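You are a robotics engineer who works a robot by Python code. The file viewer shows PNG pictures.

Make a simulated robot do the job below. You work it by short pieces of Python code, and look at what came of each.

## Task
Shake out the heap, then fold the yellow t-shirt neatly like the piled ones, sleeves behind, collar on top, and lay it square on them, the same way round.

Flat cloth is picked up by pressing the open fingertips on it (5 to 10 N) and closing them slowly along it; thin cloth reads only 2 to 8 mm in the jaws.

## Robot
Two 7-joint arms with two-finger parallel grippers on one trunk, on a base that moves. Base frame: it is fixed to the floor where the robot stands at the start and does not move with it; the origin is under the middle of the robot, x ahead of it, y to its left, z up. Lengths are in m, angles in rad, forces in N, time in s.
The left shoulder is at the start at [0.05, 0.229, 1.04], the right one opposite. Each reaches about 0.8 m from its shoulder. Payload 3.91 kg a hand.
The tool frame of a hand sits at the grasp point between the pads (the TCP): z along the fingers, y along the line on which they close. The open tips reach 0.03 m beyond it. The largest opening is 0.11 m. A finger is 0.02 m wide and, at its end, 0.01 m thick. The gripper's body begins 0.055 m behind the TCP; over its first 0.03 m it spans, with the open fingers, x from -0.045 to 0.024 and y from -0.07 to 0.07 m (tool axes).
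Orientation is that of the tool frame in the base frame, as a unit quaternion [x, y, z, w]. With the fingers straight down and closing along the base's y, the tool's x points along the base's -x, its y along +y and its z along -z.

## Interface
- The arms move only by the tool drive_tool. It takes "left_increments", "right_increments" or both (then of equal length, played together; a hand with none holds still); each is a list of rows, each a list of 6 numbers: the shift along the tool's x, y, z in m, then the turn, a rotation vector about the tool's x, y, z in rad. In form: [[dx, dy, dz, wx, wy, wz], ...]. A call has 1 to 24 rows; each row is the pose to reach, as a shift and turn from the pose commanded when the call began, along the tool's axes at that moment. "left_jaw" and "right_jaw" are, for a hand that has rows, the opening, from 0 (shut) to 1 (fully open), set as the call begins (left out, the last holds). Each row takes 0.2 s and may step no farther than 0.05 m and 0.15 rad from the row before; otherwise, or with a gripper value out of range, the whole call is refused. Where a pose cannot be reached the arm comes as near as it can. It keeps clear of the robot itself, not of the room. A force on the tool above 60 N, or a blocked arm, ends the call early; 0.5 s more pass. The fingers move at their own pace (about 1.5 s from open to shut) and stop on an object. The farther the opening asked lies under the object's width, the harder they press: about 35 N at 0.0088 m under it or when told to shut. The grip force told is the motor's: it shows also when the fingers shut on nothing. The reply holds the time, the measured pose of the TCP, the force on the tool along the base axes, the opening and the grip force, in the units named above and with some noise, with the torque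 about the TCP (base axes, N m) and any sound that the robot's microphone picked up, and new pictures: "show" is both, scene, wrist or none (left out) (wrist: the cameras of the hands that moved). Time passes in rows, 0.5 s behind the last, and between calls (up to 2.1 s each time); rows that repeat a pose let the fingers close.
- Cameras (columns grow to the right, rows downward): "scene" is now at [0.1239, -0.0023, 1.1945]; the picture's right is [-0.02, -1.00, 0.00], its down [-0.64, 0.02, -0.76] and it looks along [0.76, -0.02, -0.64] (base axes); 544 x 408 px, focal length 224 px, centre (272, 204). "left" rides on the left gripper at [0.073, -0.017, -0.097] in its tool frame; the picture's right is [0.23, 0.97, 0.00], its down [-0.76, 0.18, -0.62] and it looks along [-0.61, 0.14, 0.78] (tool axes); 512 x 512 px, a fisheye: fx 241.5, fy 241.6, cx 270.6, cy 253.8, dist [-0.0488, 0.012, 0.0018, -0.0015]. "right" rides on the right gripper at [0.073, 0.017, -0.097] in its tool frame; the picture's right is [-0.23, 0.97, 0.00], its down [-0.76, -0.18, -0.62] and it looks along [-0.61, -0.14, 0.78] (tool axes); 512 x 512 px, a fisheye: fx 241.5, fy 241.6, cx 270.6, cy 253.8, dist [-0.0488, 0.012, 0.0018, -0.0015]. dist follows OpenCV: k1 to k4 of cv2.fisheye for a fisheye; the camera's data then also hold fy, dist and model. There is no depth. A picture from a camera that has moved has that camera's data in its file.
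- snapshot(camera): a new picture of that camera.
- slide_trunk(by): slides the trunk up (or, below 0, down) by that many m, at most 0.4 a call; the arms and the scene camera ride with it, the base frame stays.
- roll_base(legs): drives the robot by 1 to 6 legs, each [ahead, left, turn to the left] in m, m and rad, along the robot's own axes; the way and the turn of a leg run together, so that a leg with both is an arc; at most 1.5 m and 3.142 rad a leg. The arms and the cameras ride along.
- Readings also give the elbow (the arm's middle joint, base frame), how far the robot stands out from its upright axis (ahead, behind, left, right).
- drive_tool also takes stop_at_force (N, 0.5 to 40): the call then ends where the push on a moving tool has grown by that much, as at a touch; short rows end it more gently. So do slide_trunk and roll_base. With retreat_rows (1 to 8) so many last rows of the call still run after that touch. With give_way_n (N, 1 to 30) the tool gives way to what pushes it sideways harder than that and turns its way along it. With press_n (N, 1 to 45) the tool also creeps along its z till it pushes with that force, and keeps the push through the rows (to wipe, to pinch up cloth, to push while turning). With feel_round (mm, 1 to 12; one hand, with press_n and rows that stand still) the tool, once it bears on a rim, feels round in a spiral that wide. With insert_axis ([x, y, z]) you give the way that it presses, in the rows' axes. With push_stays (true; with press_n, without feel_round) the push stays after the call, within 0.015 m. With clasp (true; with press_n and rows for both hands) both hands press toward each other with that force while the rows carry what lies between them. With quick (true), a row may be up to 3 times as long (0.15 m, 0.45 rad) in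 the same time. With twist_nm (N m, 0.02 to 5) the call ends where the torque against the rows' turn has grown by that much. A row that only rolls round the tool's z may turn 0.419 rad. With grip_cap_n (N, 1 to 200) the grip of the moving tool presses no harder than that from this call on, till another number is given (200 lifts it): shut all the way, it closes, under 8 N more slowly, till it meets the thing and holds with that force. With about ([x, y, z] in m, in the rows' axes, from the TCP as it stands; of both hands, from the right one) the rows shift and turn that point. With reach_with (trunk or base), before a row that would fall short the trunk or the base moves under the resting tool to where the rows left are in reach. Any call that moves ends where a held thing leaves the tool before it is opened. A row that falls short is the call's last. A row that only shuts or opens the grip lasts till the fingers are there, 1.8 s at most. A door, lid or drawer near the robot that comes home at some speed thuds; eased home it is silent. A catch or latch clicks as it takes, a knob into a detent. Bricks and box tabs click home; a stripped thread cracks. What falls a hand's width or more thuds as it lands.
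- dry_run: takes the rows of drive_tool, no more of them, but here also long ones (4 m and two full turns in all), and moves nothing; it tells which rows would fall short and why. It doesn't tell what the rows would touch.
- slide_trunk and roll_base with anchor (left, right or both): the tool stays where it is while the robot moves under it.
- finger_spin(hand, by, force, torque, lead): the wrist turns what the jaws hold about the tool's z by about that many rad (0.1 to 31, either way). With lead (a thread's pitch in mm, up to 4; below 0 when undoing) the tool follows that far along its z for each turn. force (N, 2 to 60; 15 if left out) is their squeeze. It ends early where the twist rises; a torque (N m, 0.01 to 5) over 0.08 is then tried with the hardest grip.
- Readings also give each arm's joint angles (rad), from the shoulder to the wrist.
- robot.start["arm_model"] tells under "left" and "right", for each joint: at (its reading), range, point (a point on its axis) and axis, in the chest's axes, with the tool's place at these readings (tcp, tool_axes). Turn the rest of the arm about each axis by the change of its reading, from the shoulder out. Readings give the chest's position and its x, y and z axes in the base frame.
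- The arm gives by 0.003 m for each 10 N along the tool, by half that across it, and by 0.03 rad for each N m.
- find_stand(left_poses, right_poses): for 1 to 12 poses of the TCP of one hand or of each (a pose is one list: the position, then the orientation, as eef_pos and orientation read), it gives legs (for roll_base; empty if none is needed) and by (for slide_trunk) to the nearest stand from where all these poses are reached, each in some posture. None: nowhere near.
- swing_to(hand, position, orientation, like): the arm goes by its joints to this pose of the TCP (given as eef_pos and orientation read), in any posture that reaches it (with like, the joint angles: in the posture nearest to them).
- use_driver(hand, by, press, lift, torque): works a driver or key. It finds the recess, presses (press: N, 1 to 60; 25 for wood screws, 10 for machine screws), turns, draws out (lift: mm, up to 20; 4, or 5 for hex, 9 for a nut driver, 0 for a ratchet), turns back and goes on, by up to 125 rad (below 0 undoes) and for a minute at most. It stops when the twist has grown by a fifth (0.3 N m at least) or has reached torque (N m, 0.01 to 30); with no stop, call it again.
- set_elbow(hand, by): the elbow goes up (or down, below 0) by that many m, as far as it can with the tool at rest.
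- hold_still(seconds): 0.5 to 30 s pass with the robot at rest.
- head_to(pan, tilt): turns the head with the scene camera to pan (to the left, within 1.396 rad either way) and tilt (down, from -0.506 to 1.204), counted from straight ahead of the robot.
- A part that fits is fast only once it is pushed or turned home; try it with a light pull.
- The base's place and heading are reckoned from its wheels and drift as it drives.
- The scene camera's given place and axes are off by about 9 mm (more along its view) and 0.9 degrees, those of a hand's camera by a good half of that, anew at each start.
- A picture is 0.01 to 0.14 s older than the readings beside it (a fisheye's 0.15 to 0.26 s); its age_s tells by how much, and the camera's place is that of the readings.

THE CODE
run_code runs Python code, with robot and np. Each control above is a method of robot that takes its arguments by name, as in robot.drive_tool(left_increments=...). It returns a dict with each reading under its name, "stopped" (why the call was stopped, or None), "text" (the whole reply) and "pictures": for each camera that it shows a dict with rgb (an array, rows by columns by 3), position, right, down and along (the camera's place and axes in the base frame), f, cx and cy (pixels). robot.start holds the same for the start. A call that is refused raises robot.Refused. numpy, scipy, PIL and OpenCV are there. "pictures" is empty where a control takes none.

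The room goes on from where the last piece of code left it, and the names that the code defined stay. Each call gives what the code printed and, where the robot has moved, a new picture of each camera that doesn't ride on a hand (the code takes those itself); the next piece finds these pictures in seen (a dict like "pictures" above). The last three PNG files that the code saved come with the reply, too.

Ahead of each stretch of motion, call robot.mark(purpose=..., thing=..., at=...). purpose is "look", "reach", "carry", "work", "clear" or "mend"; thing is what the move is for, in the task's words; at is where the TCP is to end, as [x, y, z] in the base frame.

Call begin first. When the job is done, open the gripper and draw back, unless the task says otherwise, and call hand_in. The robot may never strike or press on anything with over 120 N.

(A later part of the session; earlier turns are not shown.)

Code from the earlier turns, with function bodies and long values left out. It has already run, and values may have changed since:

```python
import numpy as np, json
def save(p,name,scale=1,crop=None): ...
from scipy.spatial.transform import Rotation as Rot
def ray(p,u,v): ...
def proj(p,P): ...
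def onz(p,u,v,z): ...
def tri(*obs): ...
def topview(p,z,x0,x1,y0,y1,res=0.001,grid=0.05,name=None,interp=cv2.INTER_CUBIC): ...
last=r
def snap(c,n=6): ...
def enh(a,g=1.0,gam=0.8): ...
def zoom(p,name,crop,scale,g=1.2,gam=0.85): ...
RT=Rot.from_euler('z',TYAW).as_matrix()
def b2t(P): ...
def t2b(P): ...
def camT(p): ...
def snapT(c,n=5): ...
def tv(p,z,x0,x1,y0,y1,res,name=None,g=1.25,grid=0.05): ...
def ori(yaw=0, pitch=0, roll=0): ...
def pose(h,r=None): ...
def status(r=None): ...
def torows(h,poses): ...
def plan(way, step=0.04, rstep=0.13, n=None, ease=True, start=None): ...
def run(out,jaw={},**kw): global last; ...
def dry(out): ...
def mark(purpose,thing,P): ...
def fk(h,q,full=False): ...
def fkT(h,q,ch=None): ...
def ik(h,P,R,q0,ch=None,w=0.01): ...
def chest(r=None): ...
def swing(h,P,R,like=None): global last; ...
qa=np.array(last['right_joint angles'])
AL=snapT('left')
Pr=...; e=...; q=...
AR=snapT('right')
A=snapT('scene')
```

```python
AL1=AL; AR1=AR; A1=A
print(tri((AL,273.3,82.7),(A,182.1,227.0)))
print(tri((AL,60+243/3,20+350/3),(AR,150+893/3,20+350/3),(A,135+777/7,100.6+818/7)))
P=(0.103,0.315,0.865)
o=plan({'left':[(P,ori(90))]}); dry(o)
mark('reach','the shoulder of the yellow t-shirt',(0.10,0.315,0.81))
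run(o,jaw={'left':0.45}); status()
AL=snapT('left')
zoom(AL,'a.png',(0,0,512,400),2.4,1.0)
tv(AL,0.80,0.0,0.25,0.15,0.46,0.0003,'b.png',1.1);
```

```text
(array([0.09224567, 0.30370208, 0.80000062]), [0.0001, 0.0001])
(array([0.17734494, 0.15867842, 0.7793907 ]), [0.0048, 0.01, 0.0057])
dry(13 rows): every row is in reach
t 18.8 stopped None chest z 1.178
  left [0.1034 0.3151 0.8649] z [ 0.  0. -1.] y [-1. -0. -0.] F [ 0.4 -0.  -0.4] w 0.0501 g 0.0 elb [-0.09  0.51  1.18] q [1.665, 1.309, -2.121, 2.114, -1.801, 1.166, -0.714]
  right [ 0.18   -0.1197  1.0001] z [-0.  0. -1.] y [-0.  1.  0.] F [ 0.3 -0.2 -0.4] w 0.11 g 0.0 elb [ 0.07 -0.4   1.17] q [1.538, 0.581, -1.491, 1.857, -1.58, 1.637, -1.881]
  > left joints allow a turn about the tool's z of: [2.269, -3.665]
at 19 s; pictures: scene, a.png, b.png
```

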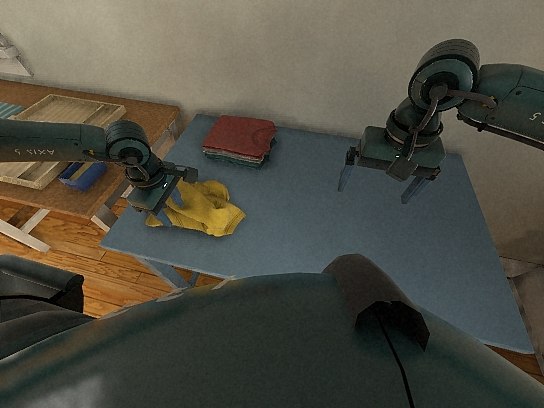

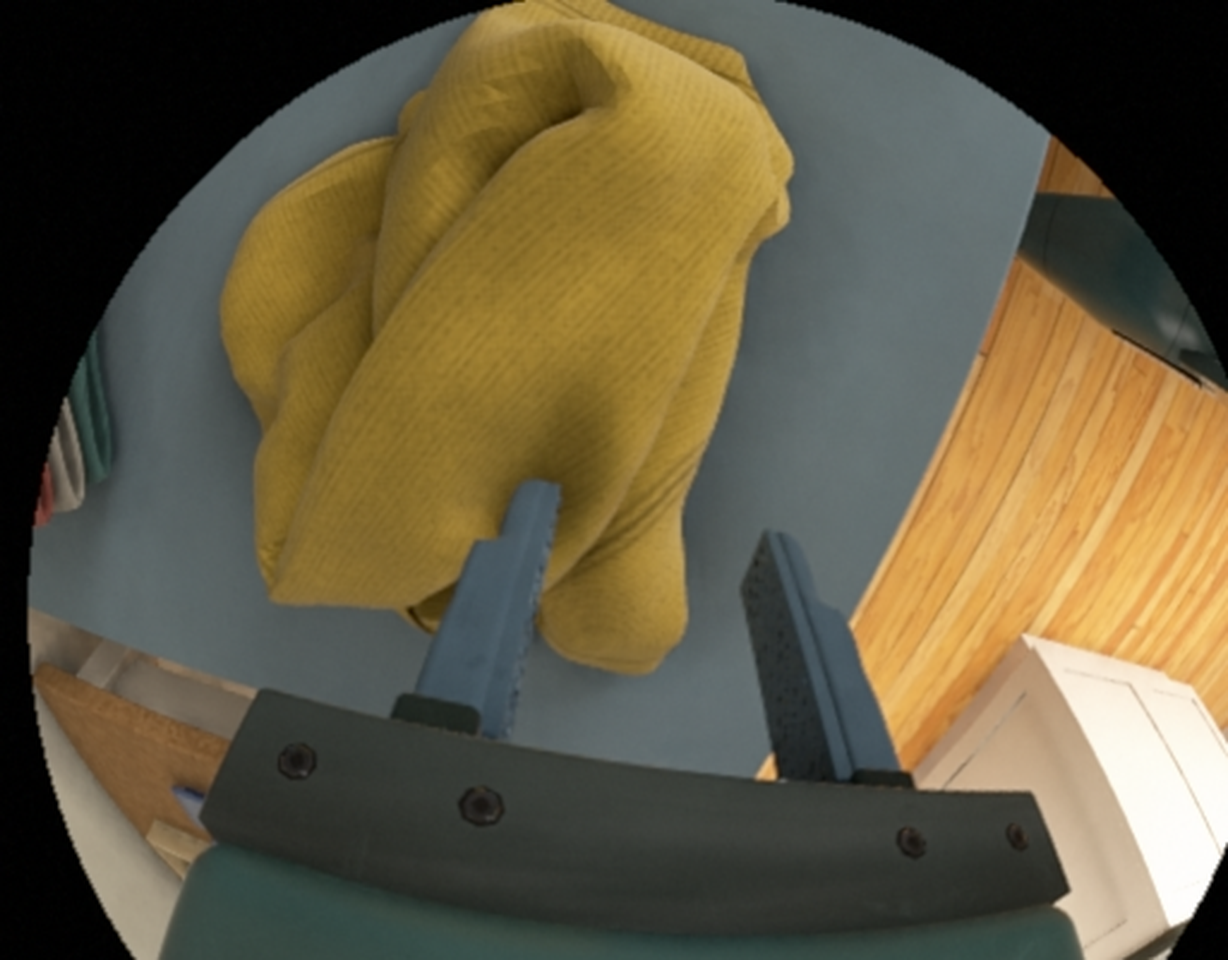

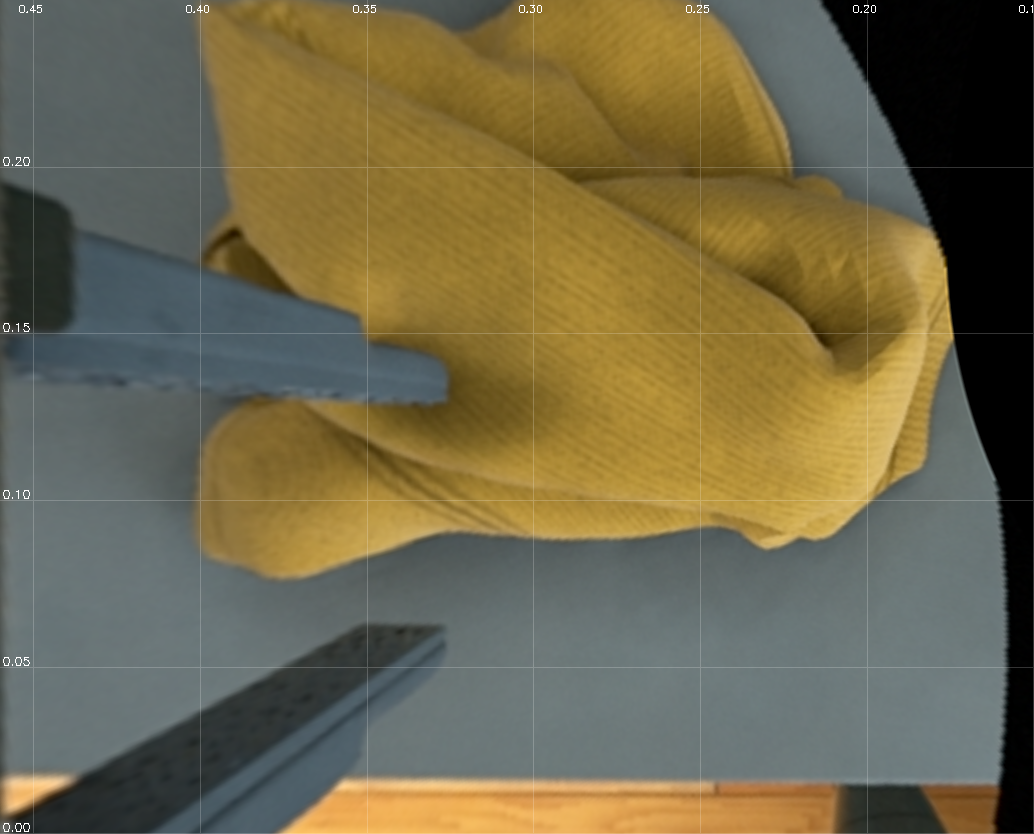

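```python
def go(way,jaw={},step=0.04,**kw):
    return run(plan(way,step=step),jaw=jaw,**kw)
def touch(hs,zmin,F=6,dz=0.005):
    way={}
    for h in hs:
        P,R=pose(h); way[h]=[((P[0],P[1],zmin),R)]
    return run(plan(way,step=dz,ease=False),stop_at_force=F)
go({'left':[((0.088,0.335,0.825),ori(90))]},jaw={'left':0.42},step=0.025)
status()
touch(['left'],0.79,F=6); status()
AL=snapT('left')
zoom(AL,'a.png',(100,50,450,350),3,1.0)
```

```text
t 19.6 stopped None chest z 1.178
  left [0.0884 0.3353 0.8258] z [ 0. -0. -1.] y [-1. -0. -0.] F [ 0.2 -0.5  1.3] w 0.0459 g 0.0 elb [-0.1   0.51  1.17] q [1.573, 1.342, -2.162, 2.073, -1.885, 1.058, -0.744]
  right [ 0.1799 -0.1197  1.0002] z [-0.  0. -1.] y [-0.  1.  0.] F [ 0.3 -0.3 -0.2] w 0.11 g 0.1 elb [ 0.07 -0.4   1.17] q [1.538, 0.581, -1.491, 1.857, -1.58, 1.637, -1.881]
  > left joints allow a turn about the tool's z of: [2.269, -3.665]
t 20.9 stopped stopped in row 4 (left hand): the force on the tool changed by as much as was asked; the commanded pose now lies on the row's line, as far along as the tool got chest z 1.1779
  left [0.0881 0.3341 0.8196] z [ 0.01 -0.   -1.  ] y [-1.    0.   -0.01] F [-0.6 -0.3  3.9] w 0.0459 g 0.0 elb [-0.1   0.51  1.16] q [1.552, 1.337, -2.161, 2.066, -1.902, 1.035, -0.737]
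  right [ 0.1798 -0.1199  1.0002] z [-0.  0. -1.] y [-0.  1.  0.] F [ 0.  -0.2 -0.1] w 0.11 g 0.0 elb [ 0.07 -0.4   1.17] q [1.538, 0.581, -1.491, 1.857, -1.58, 1.637, -1.881]
  > left joints allow a turn about the tool's z of: [2.269, -3.665]
  > stopped in row 4 (left hand): the force on the tool changed by as much as was asked; the commanded pose now lies on the row's line, as far along as the tool got
at 21 s; pictures: scene, a.png
```

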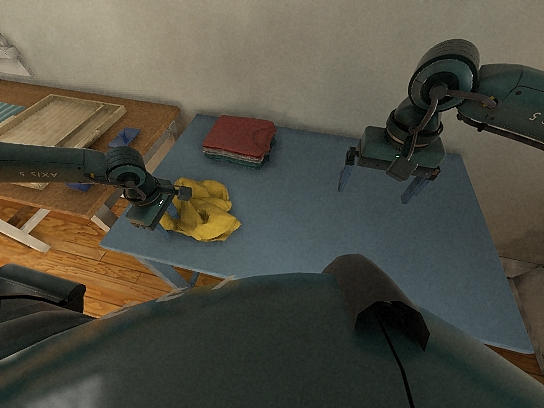

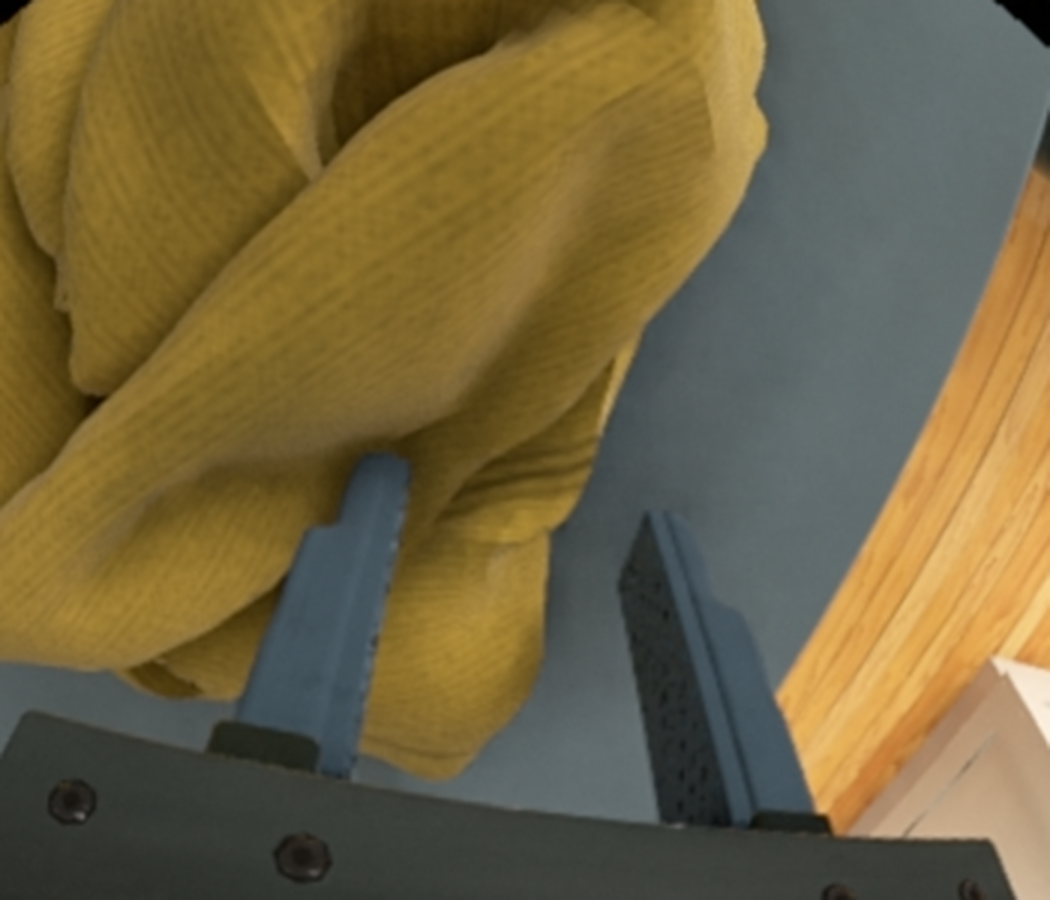

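```python
A=snapT('scene',8); AR=snapT('right')
zoom(A,'a.png',(125,160,255,260),8,1.5)
tv(AL,0.79,0.03,0.18,0.22,0.42,0.00018,'b.png',1.2,grid=0.02);
```

```text
at 21 s; pictures: a.png, b.png
```

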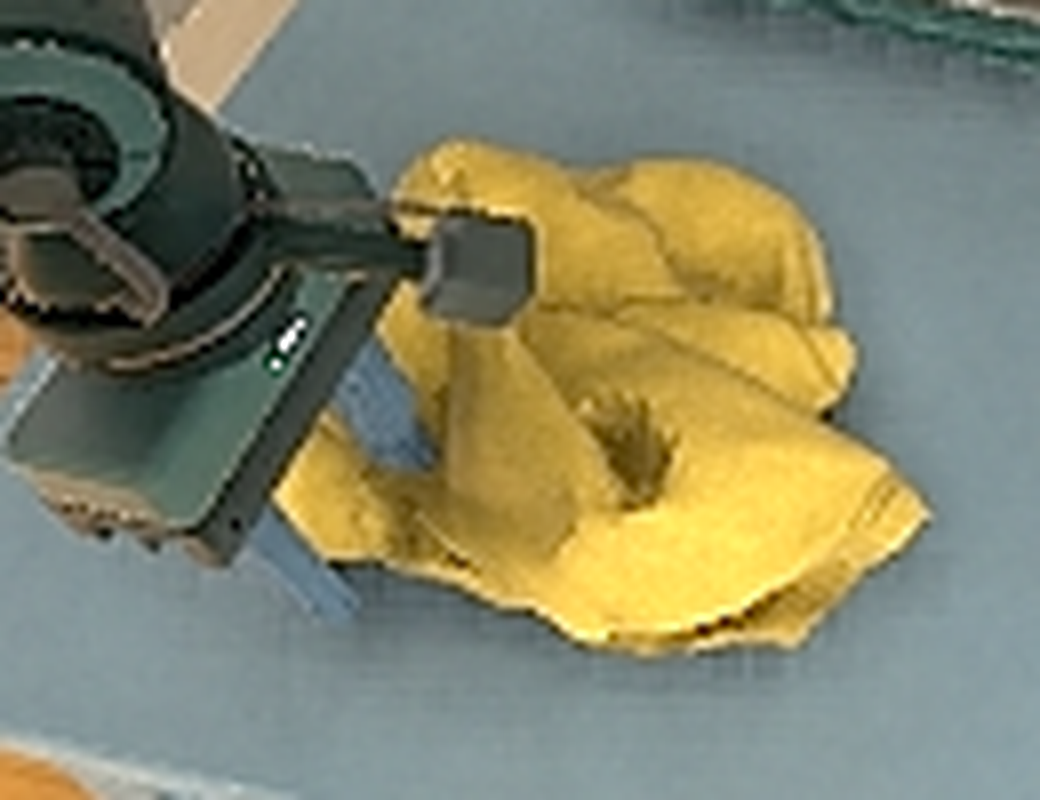

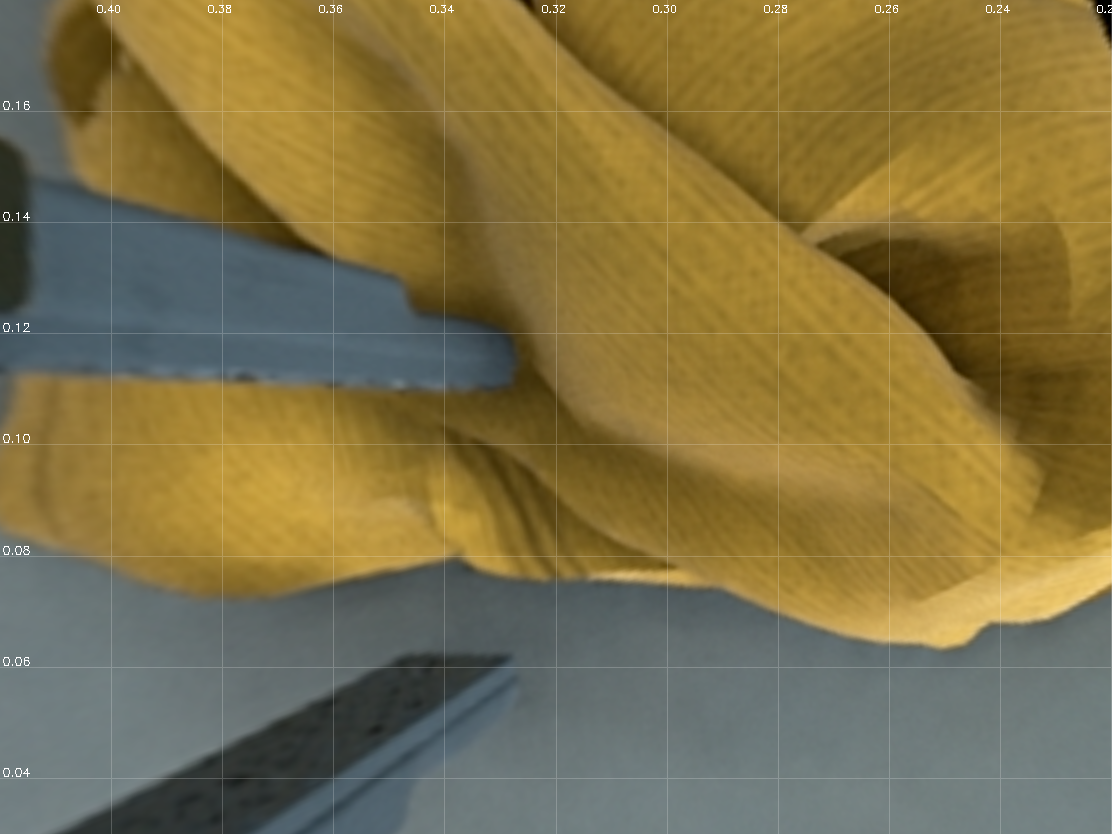

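```python
mark('mend','the shoulder of the yellow t-shirt',(0.075,0.348,0.81))
go({'left':[((0.087,0.335,0.838),None),((0.075,0.347,0.838),None),((0.074,0.348,0.823),None)]},step=0.012)
touch(['left'],0.79,F=6); status()
AL=snapT('left')
zoom(AL,'a.png',(100,50,450,350),3,1.0)
```

```text
t 23.7 stopped stopped in row 4 (left hand): the force on the tool changed by as much as was asked; the commanded pose now lies on the row's line, as far along as the tool got chest z 1.1779
  left [0.0748 0.348  0.8154] z [ 0.01  0.   -1.  ] y [-1.    0.   -0.01] F [-0.2 -0.5  2.6] w 0.0459 g 0.0 elb [-0.12  0.52  1.16] q [1.524, 1.395, -2.152, 2.077, -1.92, 1.031, -0.778]
  right [ 0.1798 -0.12    1.0002] z [-0.  0. -1.] y [-0.  1.  0.] F [ 0.  -0.2  0.1] w 0.11 g 0.0 elb [ 0.07 -0.4   1.17] q [1.538, 0.581, -1.491, 1.857, -1.58, 1.637, -1.881]
  > left joints allow a turn about the tool's z of: [2.269, -3.665]
  > stopped in row 4 (left hand): the force on the tool changed by as much as was asked; the commanded pose now lies on the row's line, as far along as the tool got
at 24 s; pictures: scene, a.png
```

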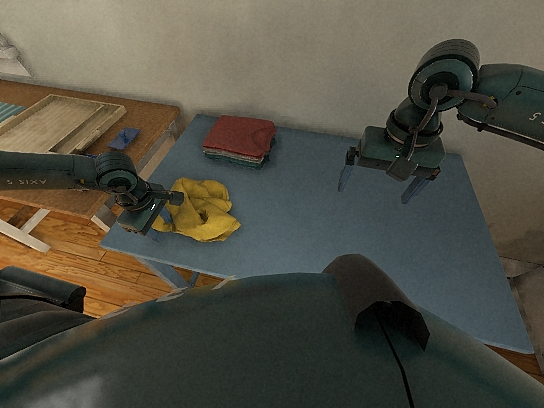

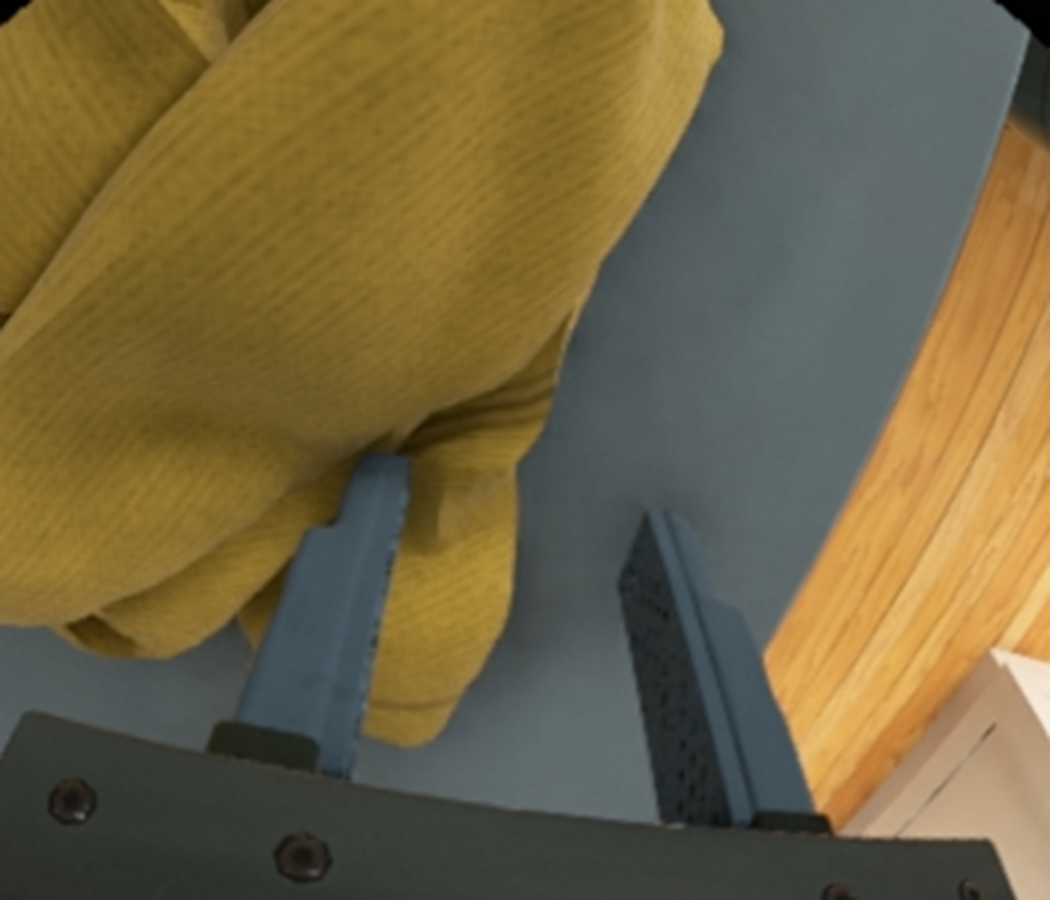

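```python
def hold(hs,n,jaw={},**kw):
    global last
    a={h+'_increments':[[0.]*6]*n for h in hs}
    for h,j in jaw.items(): a[h+'_jaw']=float(j)
    last=robot.drive_tool(**a,**kw); return last
mark('work','the shoulder of the yellow t-shirt',pose('left')[0])
hold(['left'],2,press_n=5); status()
hold(['left'],5,jaw={'left':0},press_n=5); status()
AL=snapT('left')
zoom(AL,'a.png',(100,50,450,350),3,1.0)
```

```text
t 24.5 stopped None chest z 1.178
  left [0.0747 0.3481 0.8149] z [ 0.01 -0.   -1.  ] y [-1.    0.   -0.01] F [-0.1 -0.5  3.9] w 0.0459 g 0.0 elb [-0.12  0.52  1.16] q [1.522, 1.395, -2.152, 2.077, -1.923, 1.03, -0.777]
  right [ 0.1799 -0.1199  1.0002] z [-0.  0. -1.] y [-0.  1.  0.] F [ 0.  -0.1  0.1] w 0.11 g 0.0 elb [ 0.07 -0.4   1.17] q [1.538, 0.581, -1.491, 1.857, -1.58, 1.637, -1.881]
  > left joints allow a turn about the tool's z of: [2.269, -3.665]
t 27.0 stopped None chest z 1.178
  left [0.0736 0.3487 0.8113] z [ 0. -0. -1.] y [-1.   -0.01 -0.  ] F [-0.4  0.7  4.9] w 0.0022 g 35.2 elb [-0.12  0.52  1.16] q [1.513, 1.389, -2.154, 2.07, -1.925, 1.021, -0.77]
  right [ 0.1799 -0.1199  1.0002] z [-0.  0. -1.] y [-0.  1.  0.] F [ 0.2 -0.3 -0.1] w 0.11 g 0.0 elb [ 0.07 -0.4   1.17] q [1.538, 0.581, -1.491, 1.857, -1.58, 1.637, -1.881]
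  > left joints allow a turn about the tool's z of: [2.269, -3.665]
at 27 s; pictures: scene, a.png
```

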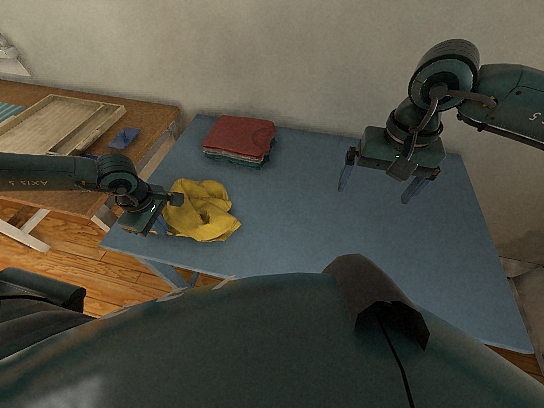

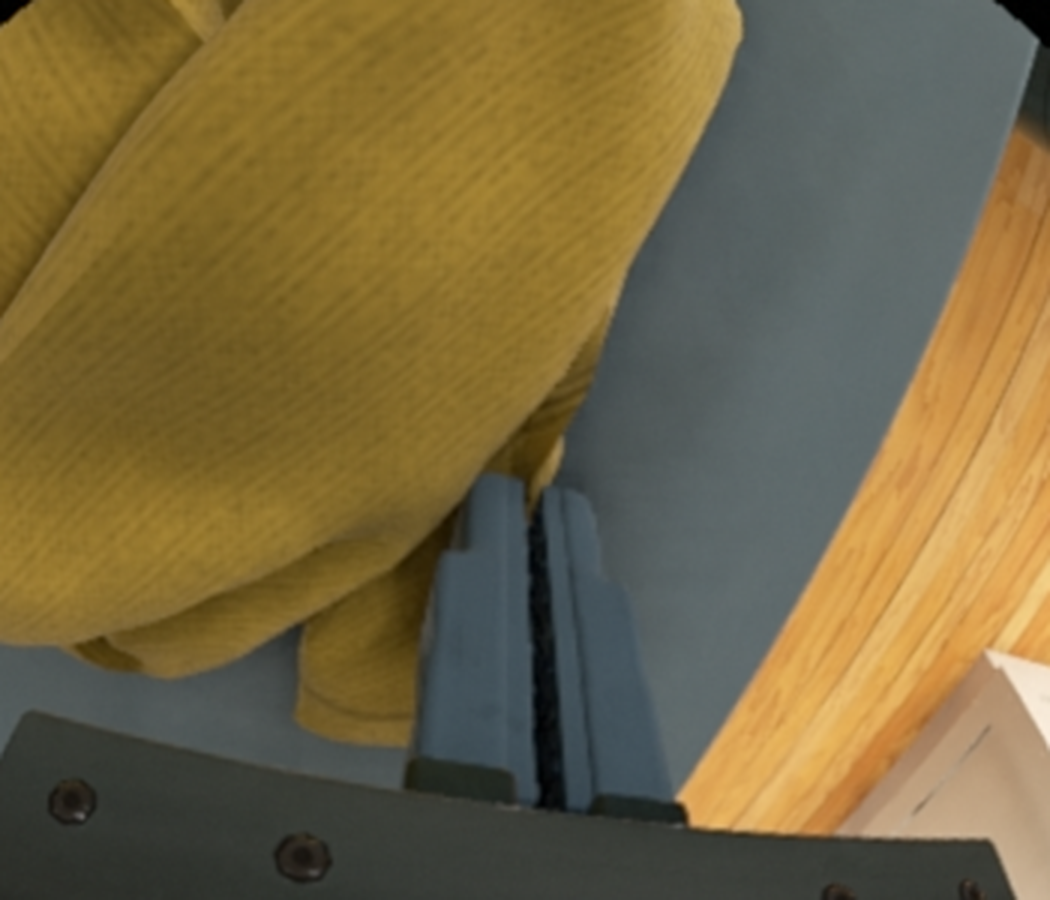

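```python
mark('work','shake out the yellow t-shirt',(0.13,0.25,1.02))
go({'left':[((0.075,0.345,0.88),None),((0.13,0.25,1.02),None)]},step=0.03); status()
AL=snapT('left'); A=snapT('scene'); AR=snapT('right')
zoom(AL,'a.png',(0,0,512,400),2,1.0)
zoom(A,'b.png',(60,40,330,280),4,1.4)
```

```text
t 29.5 stopped None chest z 1.178
  left [0.1304 0.2486 1.0184] z [ 0.  0. -1.] y [-1. -0. -0.] F [ 0.2 -0.2 -0.6] w 0.0022 g 34.6 elb [-0.05  0.49  1.22] q [1.885, 1.152, -1.822, 2.15, -1.447, 1.531, -0.576]
  right [ 0.18   -0.1196  1.0003] z [-0.  0. -1.] y [-0.  1.  0.] F [0.  0.  0.1] w 0.11 g 0.1 elb [ 0.07 -0.4   1.17] q [1.538, 0.579, -1.491, 1.857, -1.58, 1.637, -1.881]
  > left joints allow a turn about the tool's z of: [2.443, -3.491]
at 30 s; pictures: scene, a.png, b.png
```

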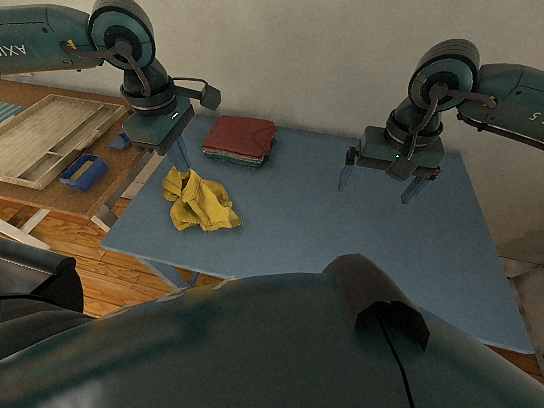

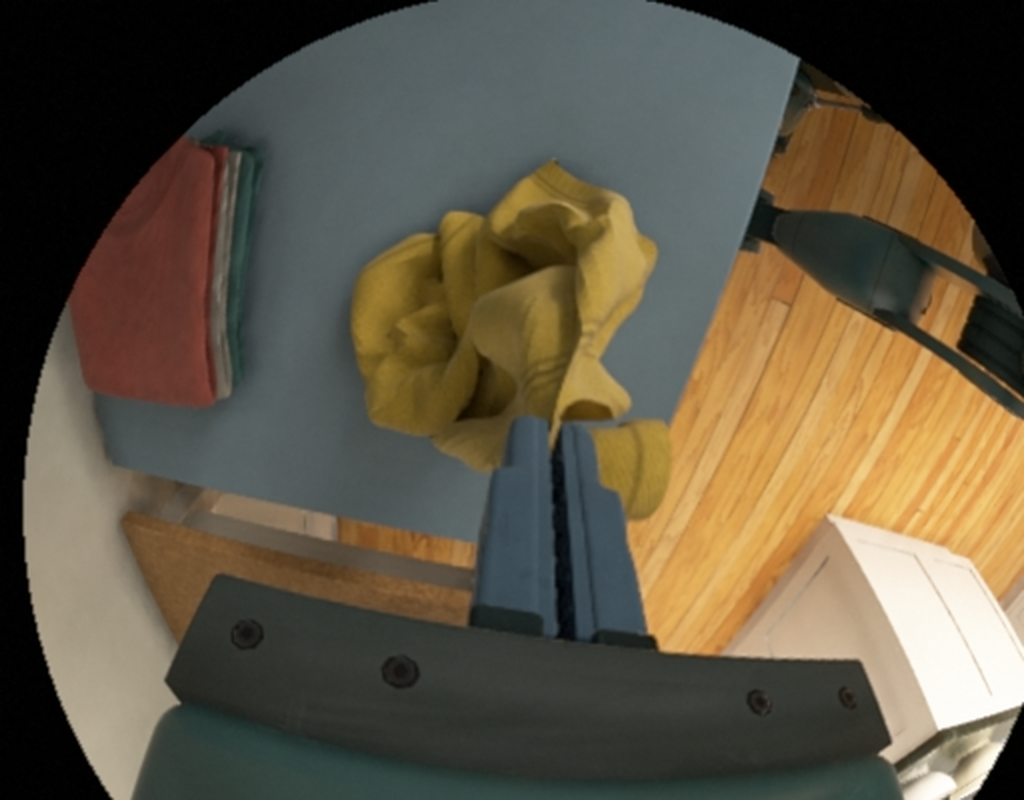

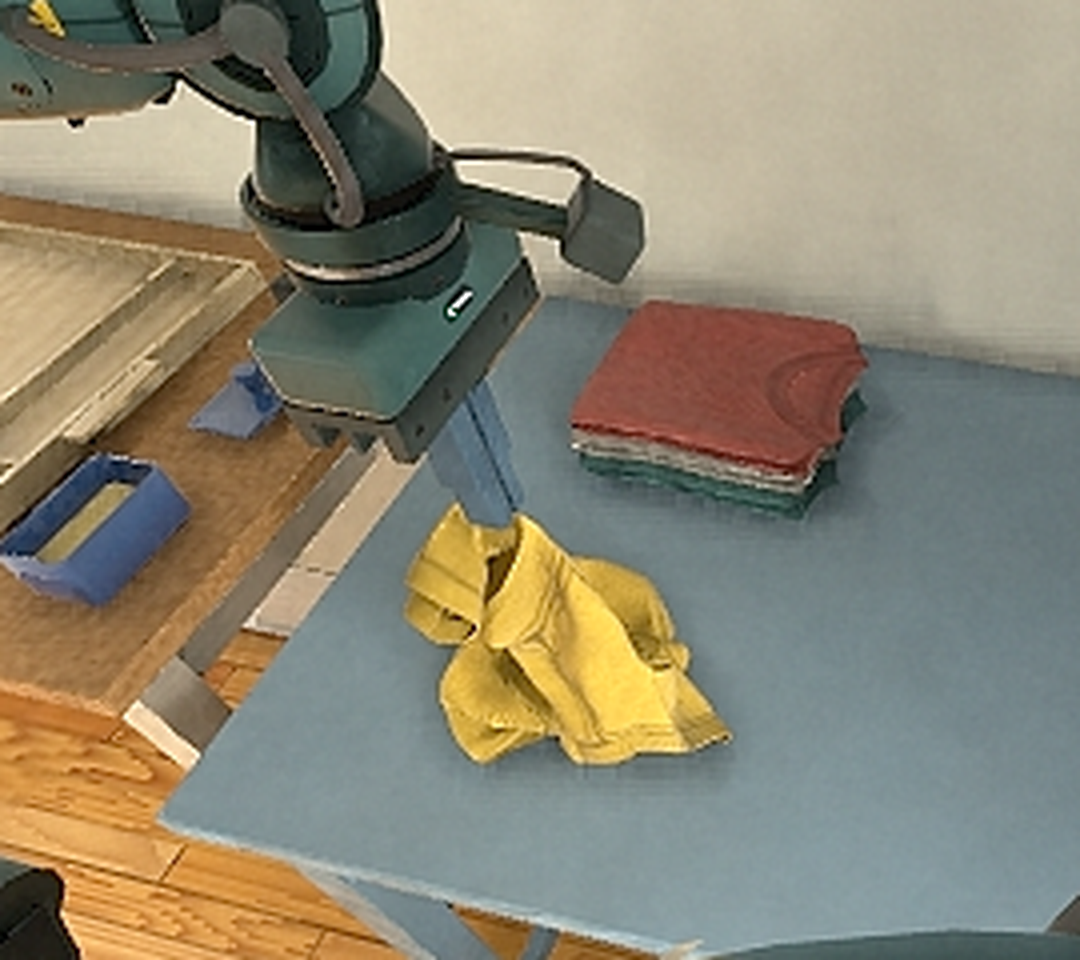

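```python
P=(0.19,0.10,1.32)
o=plan({'left':[((0.16,0.21,1.17),None),(P,None)]},step=0.04); d=dry(o)
if 'every row' in d['text']:
    mark('work','shake out the yellow t-shirt',P)
    run(o)
    last=robot.head_to(pan=0.05,tilt=0.65); status()
AL=snapT('left'); A=snapT('scene'); AR=snapT('right')
zoom(AL,'a.png',(0,0,512,400),2,1.0)
zoom(A,'b.png',(100,20,400,330),3.5,1.3)
zoom(AR,'c.png',(0,0,512,400),2,1.0)
```

```text
dry(9 rows): every row is in reach
t 33.8 stopped None chest z 1.1782
  left [0.1898 0.1007 1.3193] z [ 0.  0. -1.] y [-1.   -0.01 -0.  ] F [ 0.1 -0.2 -0.9] w 0.0022 g 34.8 elb [0.   0.31 1.4 ] q [2.433, 0.38, -1.827, 1.25, -0.838, 1.901, -0.663]
  right [ 0.1801 -0.1198  1.0001] z [-0.  0. -1.] y [-0.  1.  0.] F [ 0.  -0.1 -0.3] w 0.11 g 0.1 elb [ 0.07 -0.4   1.17] q [1.536, 0.581, -1.491, 1.857, -1.58, 1.637, -1.881]
at 34 s; pictures: scene, a.png, b.png, c.png
```

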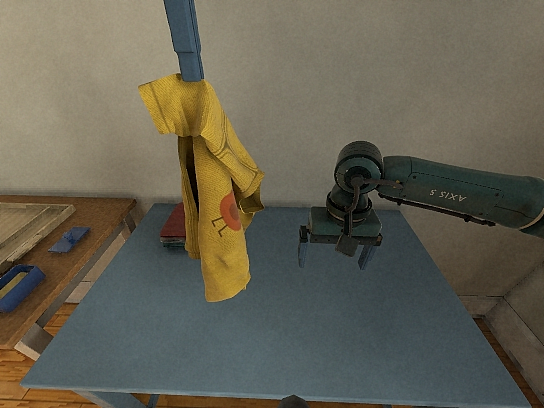

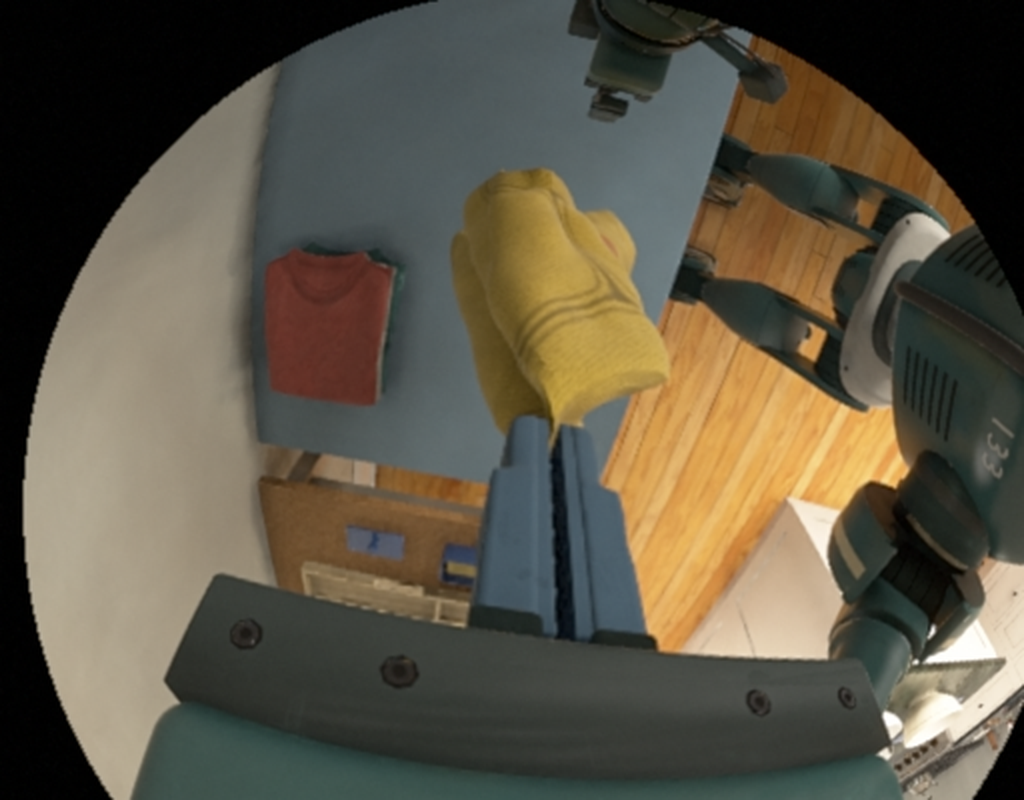

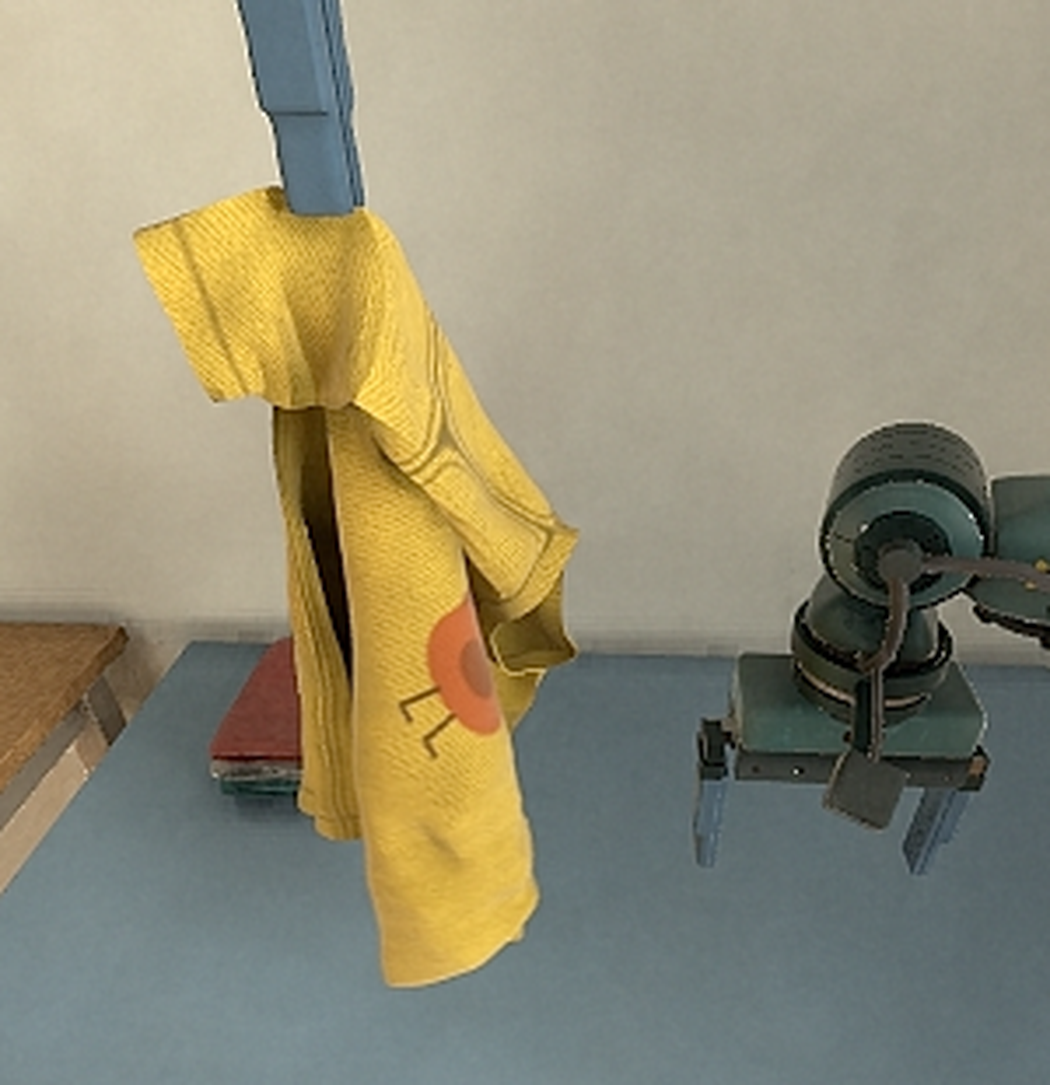

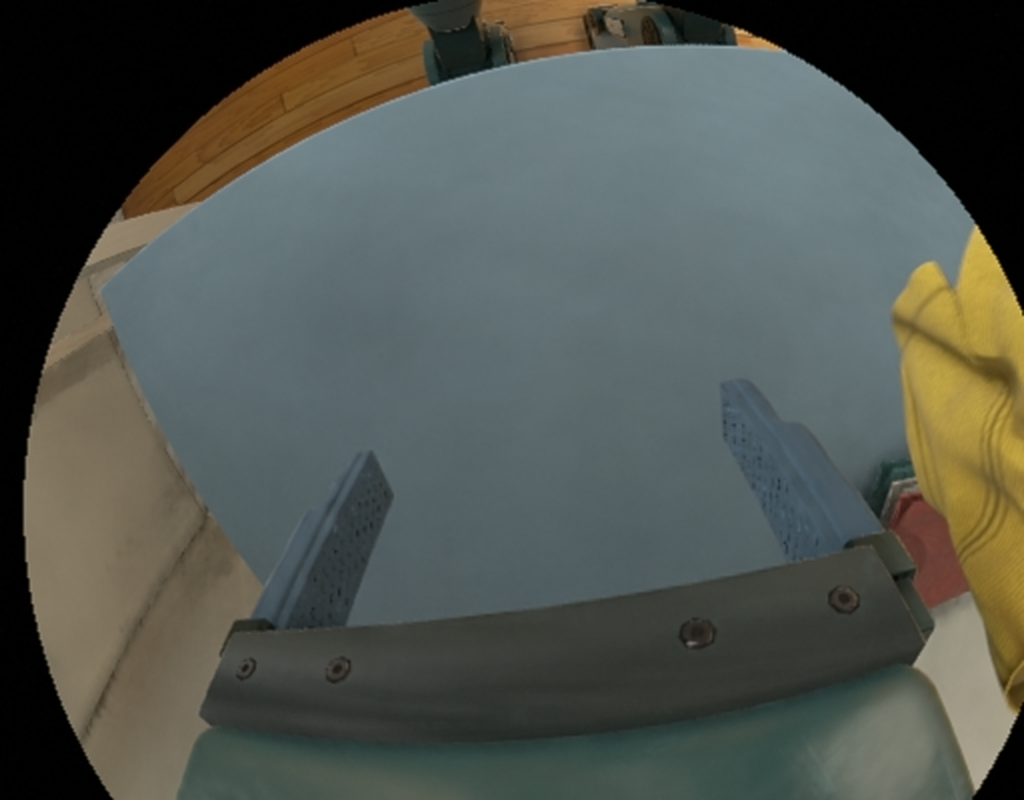

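```python
AR2=AR; A2=A; AL2=AL
P=(0.20,-0.10,1.03)
o=plan({'right':[(P,ori(-90,0,75))]}); d=dry(o)
if 'every row' in d['text']:
    mark('reach','the other shoulder of the yellow t-shirt',(0.2,0.03,1.02))
    run(o,jaw={'right':0.5}); status()
AR=snapT('right'); A=snapT('scene')
zoom(AR,'a.png',(60,0,460,340),3,1.0)
zoom(A,'b.png',(160,120,330,310),6,1.3)
zoom(AR2,'c.png',(400,100,512,370),4,1.0)
```

```text
dry(15 rows): every row is in reach
t 39.4 stopped None chest z 1.179
  left [0.1898 0.1007 1.3193] z [ 0.  0. -1.] y [-1.   -0.01 -0.  ] F [ 0.3 -0.1 -0.6] w 0.0022 g 35.4 elb [0.   0.31 1.4 ] q [2.433, 0.382, -1.827, 1.253, -0.838, 1.899, -0.661]
  right [ 0.2    -0.1001  1.0303] z [ 0.    0.97 -0.26] y [ 1. -0. -0.] F [ 0.1 -0.5 -0.2] w 0.0546 g 0.0 elb [-0.03 -0.48  1.08] q [0.986, 0.922, -1.127, 1.796, -0.73, 0.836, -1.272]
  > right joints allow a turn about the tool's z of: [5.236, -1.92]
at 39 s; pictures: scene, a.png, b.png, c.png
```

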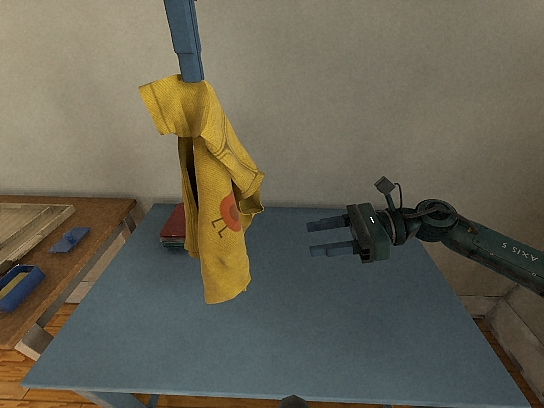

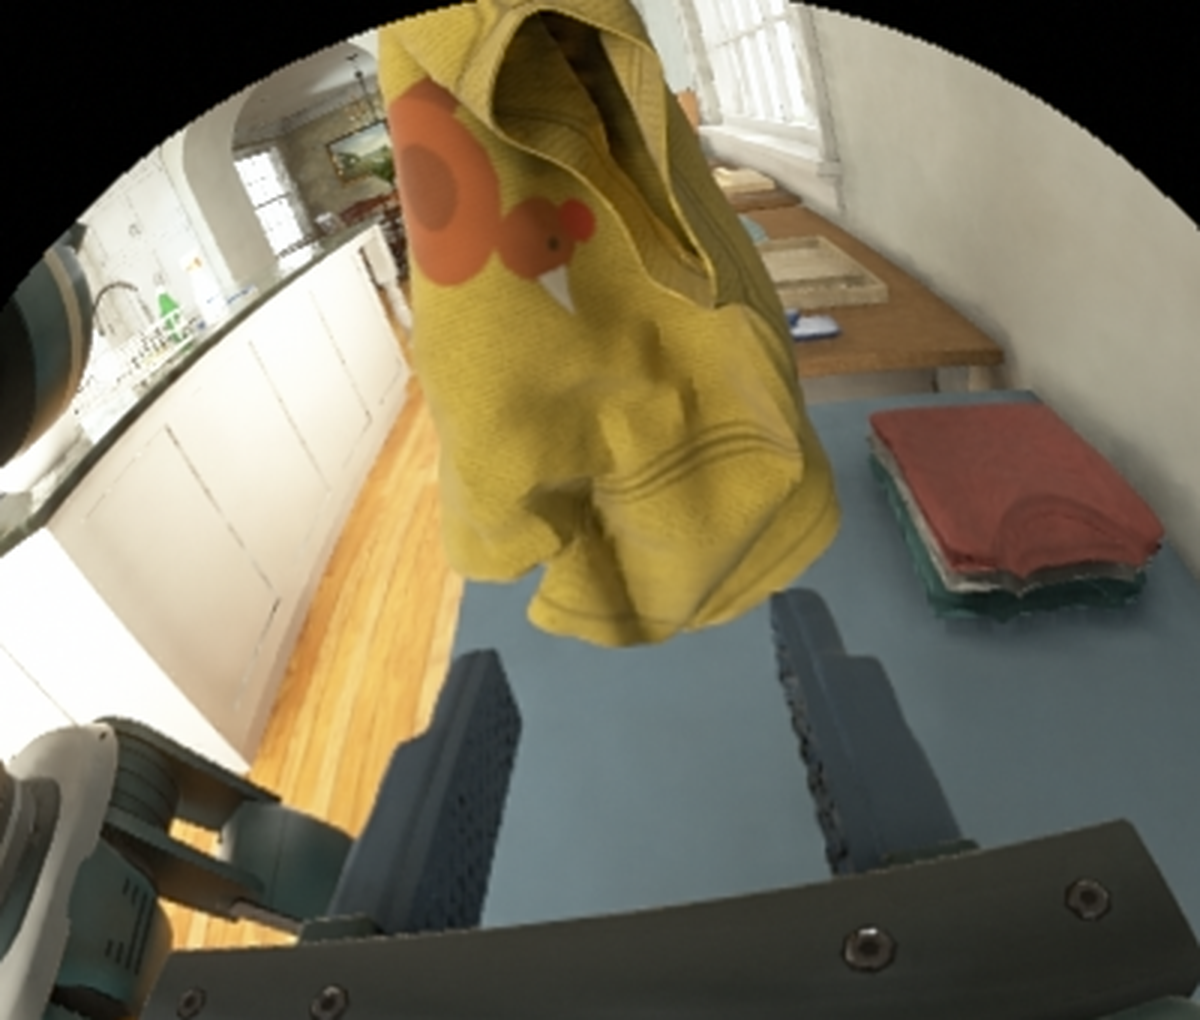

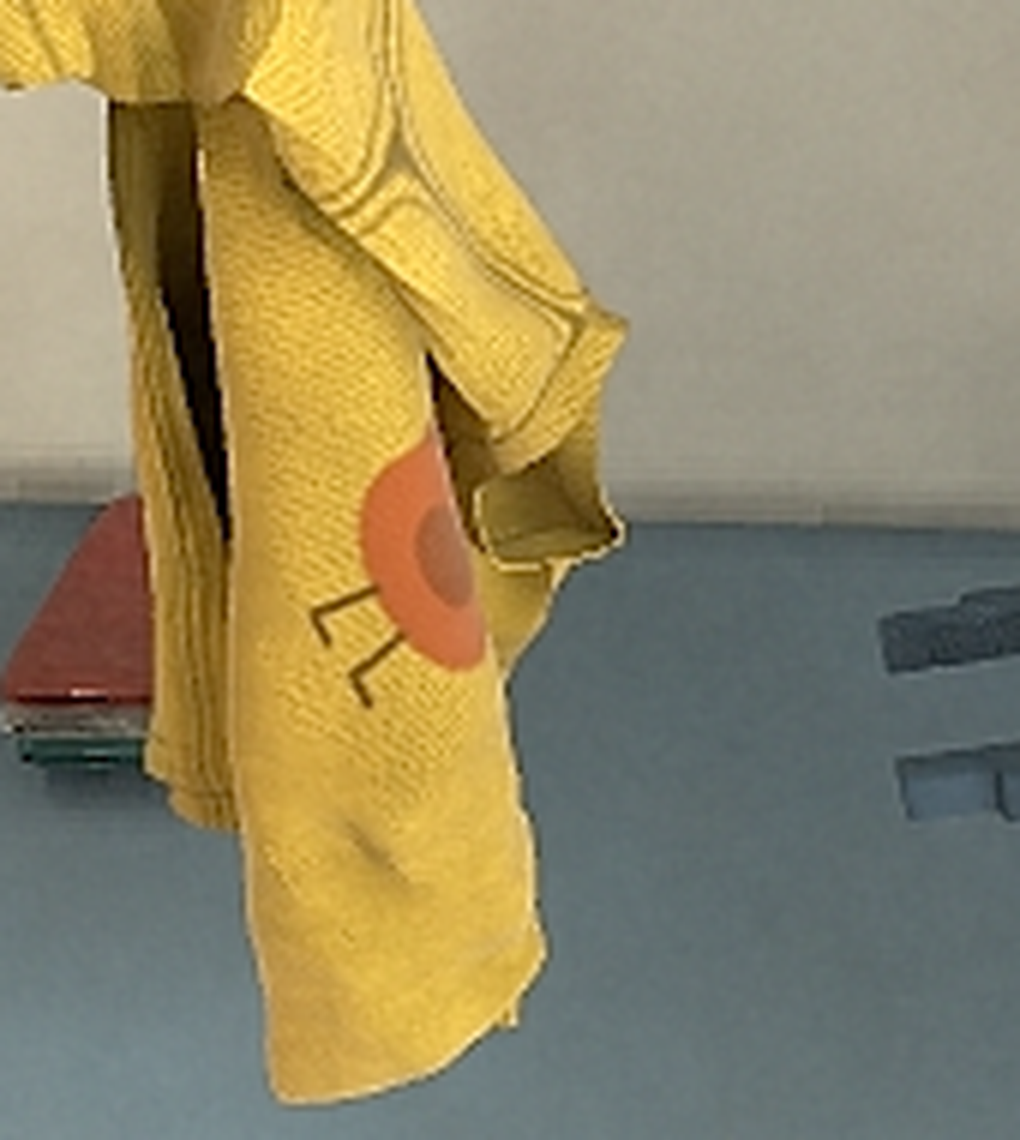

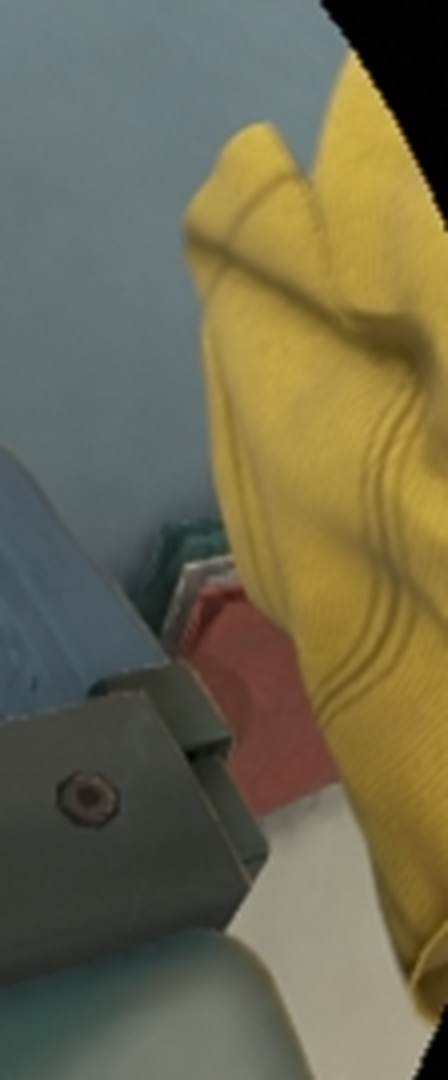

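```python
print('collar2',tri((AR,299.3,101.7),(A,263.7,209.2)))
print('collar2b',tri((AR,299.3,101.7),(AR2,507,352)))
print('seam top',tri((AR,326,150),(AR2,480.5,279.5)))
print('seam kink',tri((AR,302.7,145.7),(AR2,498.3,246.3)))
print('armpit',tri((AR,259,163.3),(AR2,505,196.3)))
print('cuff',tri((AR,60+640/3,640/3),(AR2,400+190/4,100+235/4)))
print('cuff2',tri((AR,60+528/3,612/3),(AR2,400+262/4,100+125/4)))
print('collar1',tri((AR,60+560/3,5/3),(A,160+622/6,120+325/6)))
AR=snapT('right',12)
zoom(AR,'a.png',(230,60,370,230),7,1.0)
```

```text
collar2 (array([0.23585664, 0.02110409, 1.05873629]), [0.0038, 0.0038])
collar2b (array([0.23701267, 0.01904451, 1.06781362]), [0.0051, 0.0051])
seam top (array([0.26264452, 0.06087678, 0.98886081]), [0.0027, 0.0027])
seam kink (array([0.24022188, 0.09225218, 0.9781638 ]), [0.0008, 0.0008])
armpit (array([0.18400961, 0.07534207, 0.97741945]), [0.0007, 0.0007])
cuff (array([0.18288276, 0.06956499, 0.89474364]), [0.0005, 0.0005])
cuff2 (array([0.14245249, 0.05727413, 0.93563469]), [0.0009, 0.0009])
collar1 (array([0.21622078, 0.01623977, 1.15259162]), [0.0054, 0.0054])
at 39 s; pictures: a.png
```

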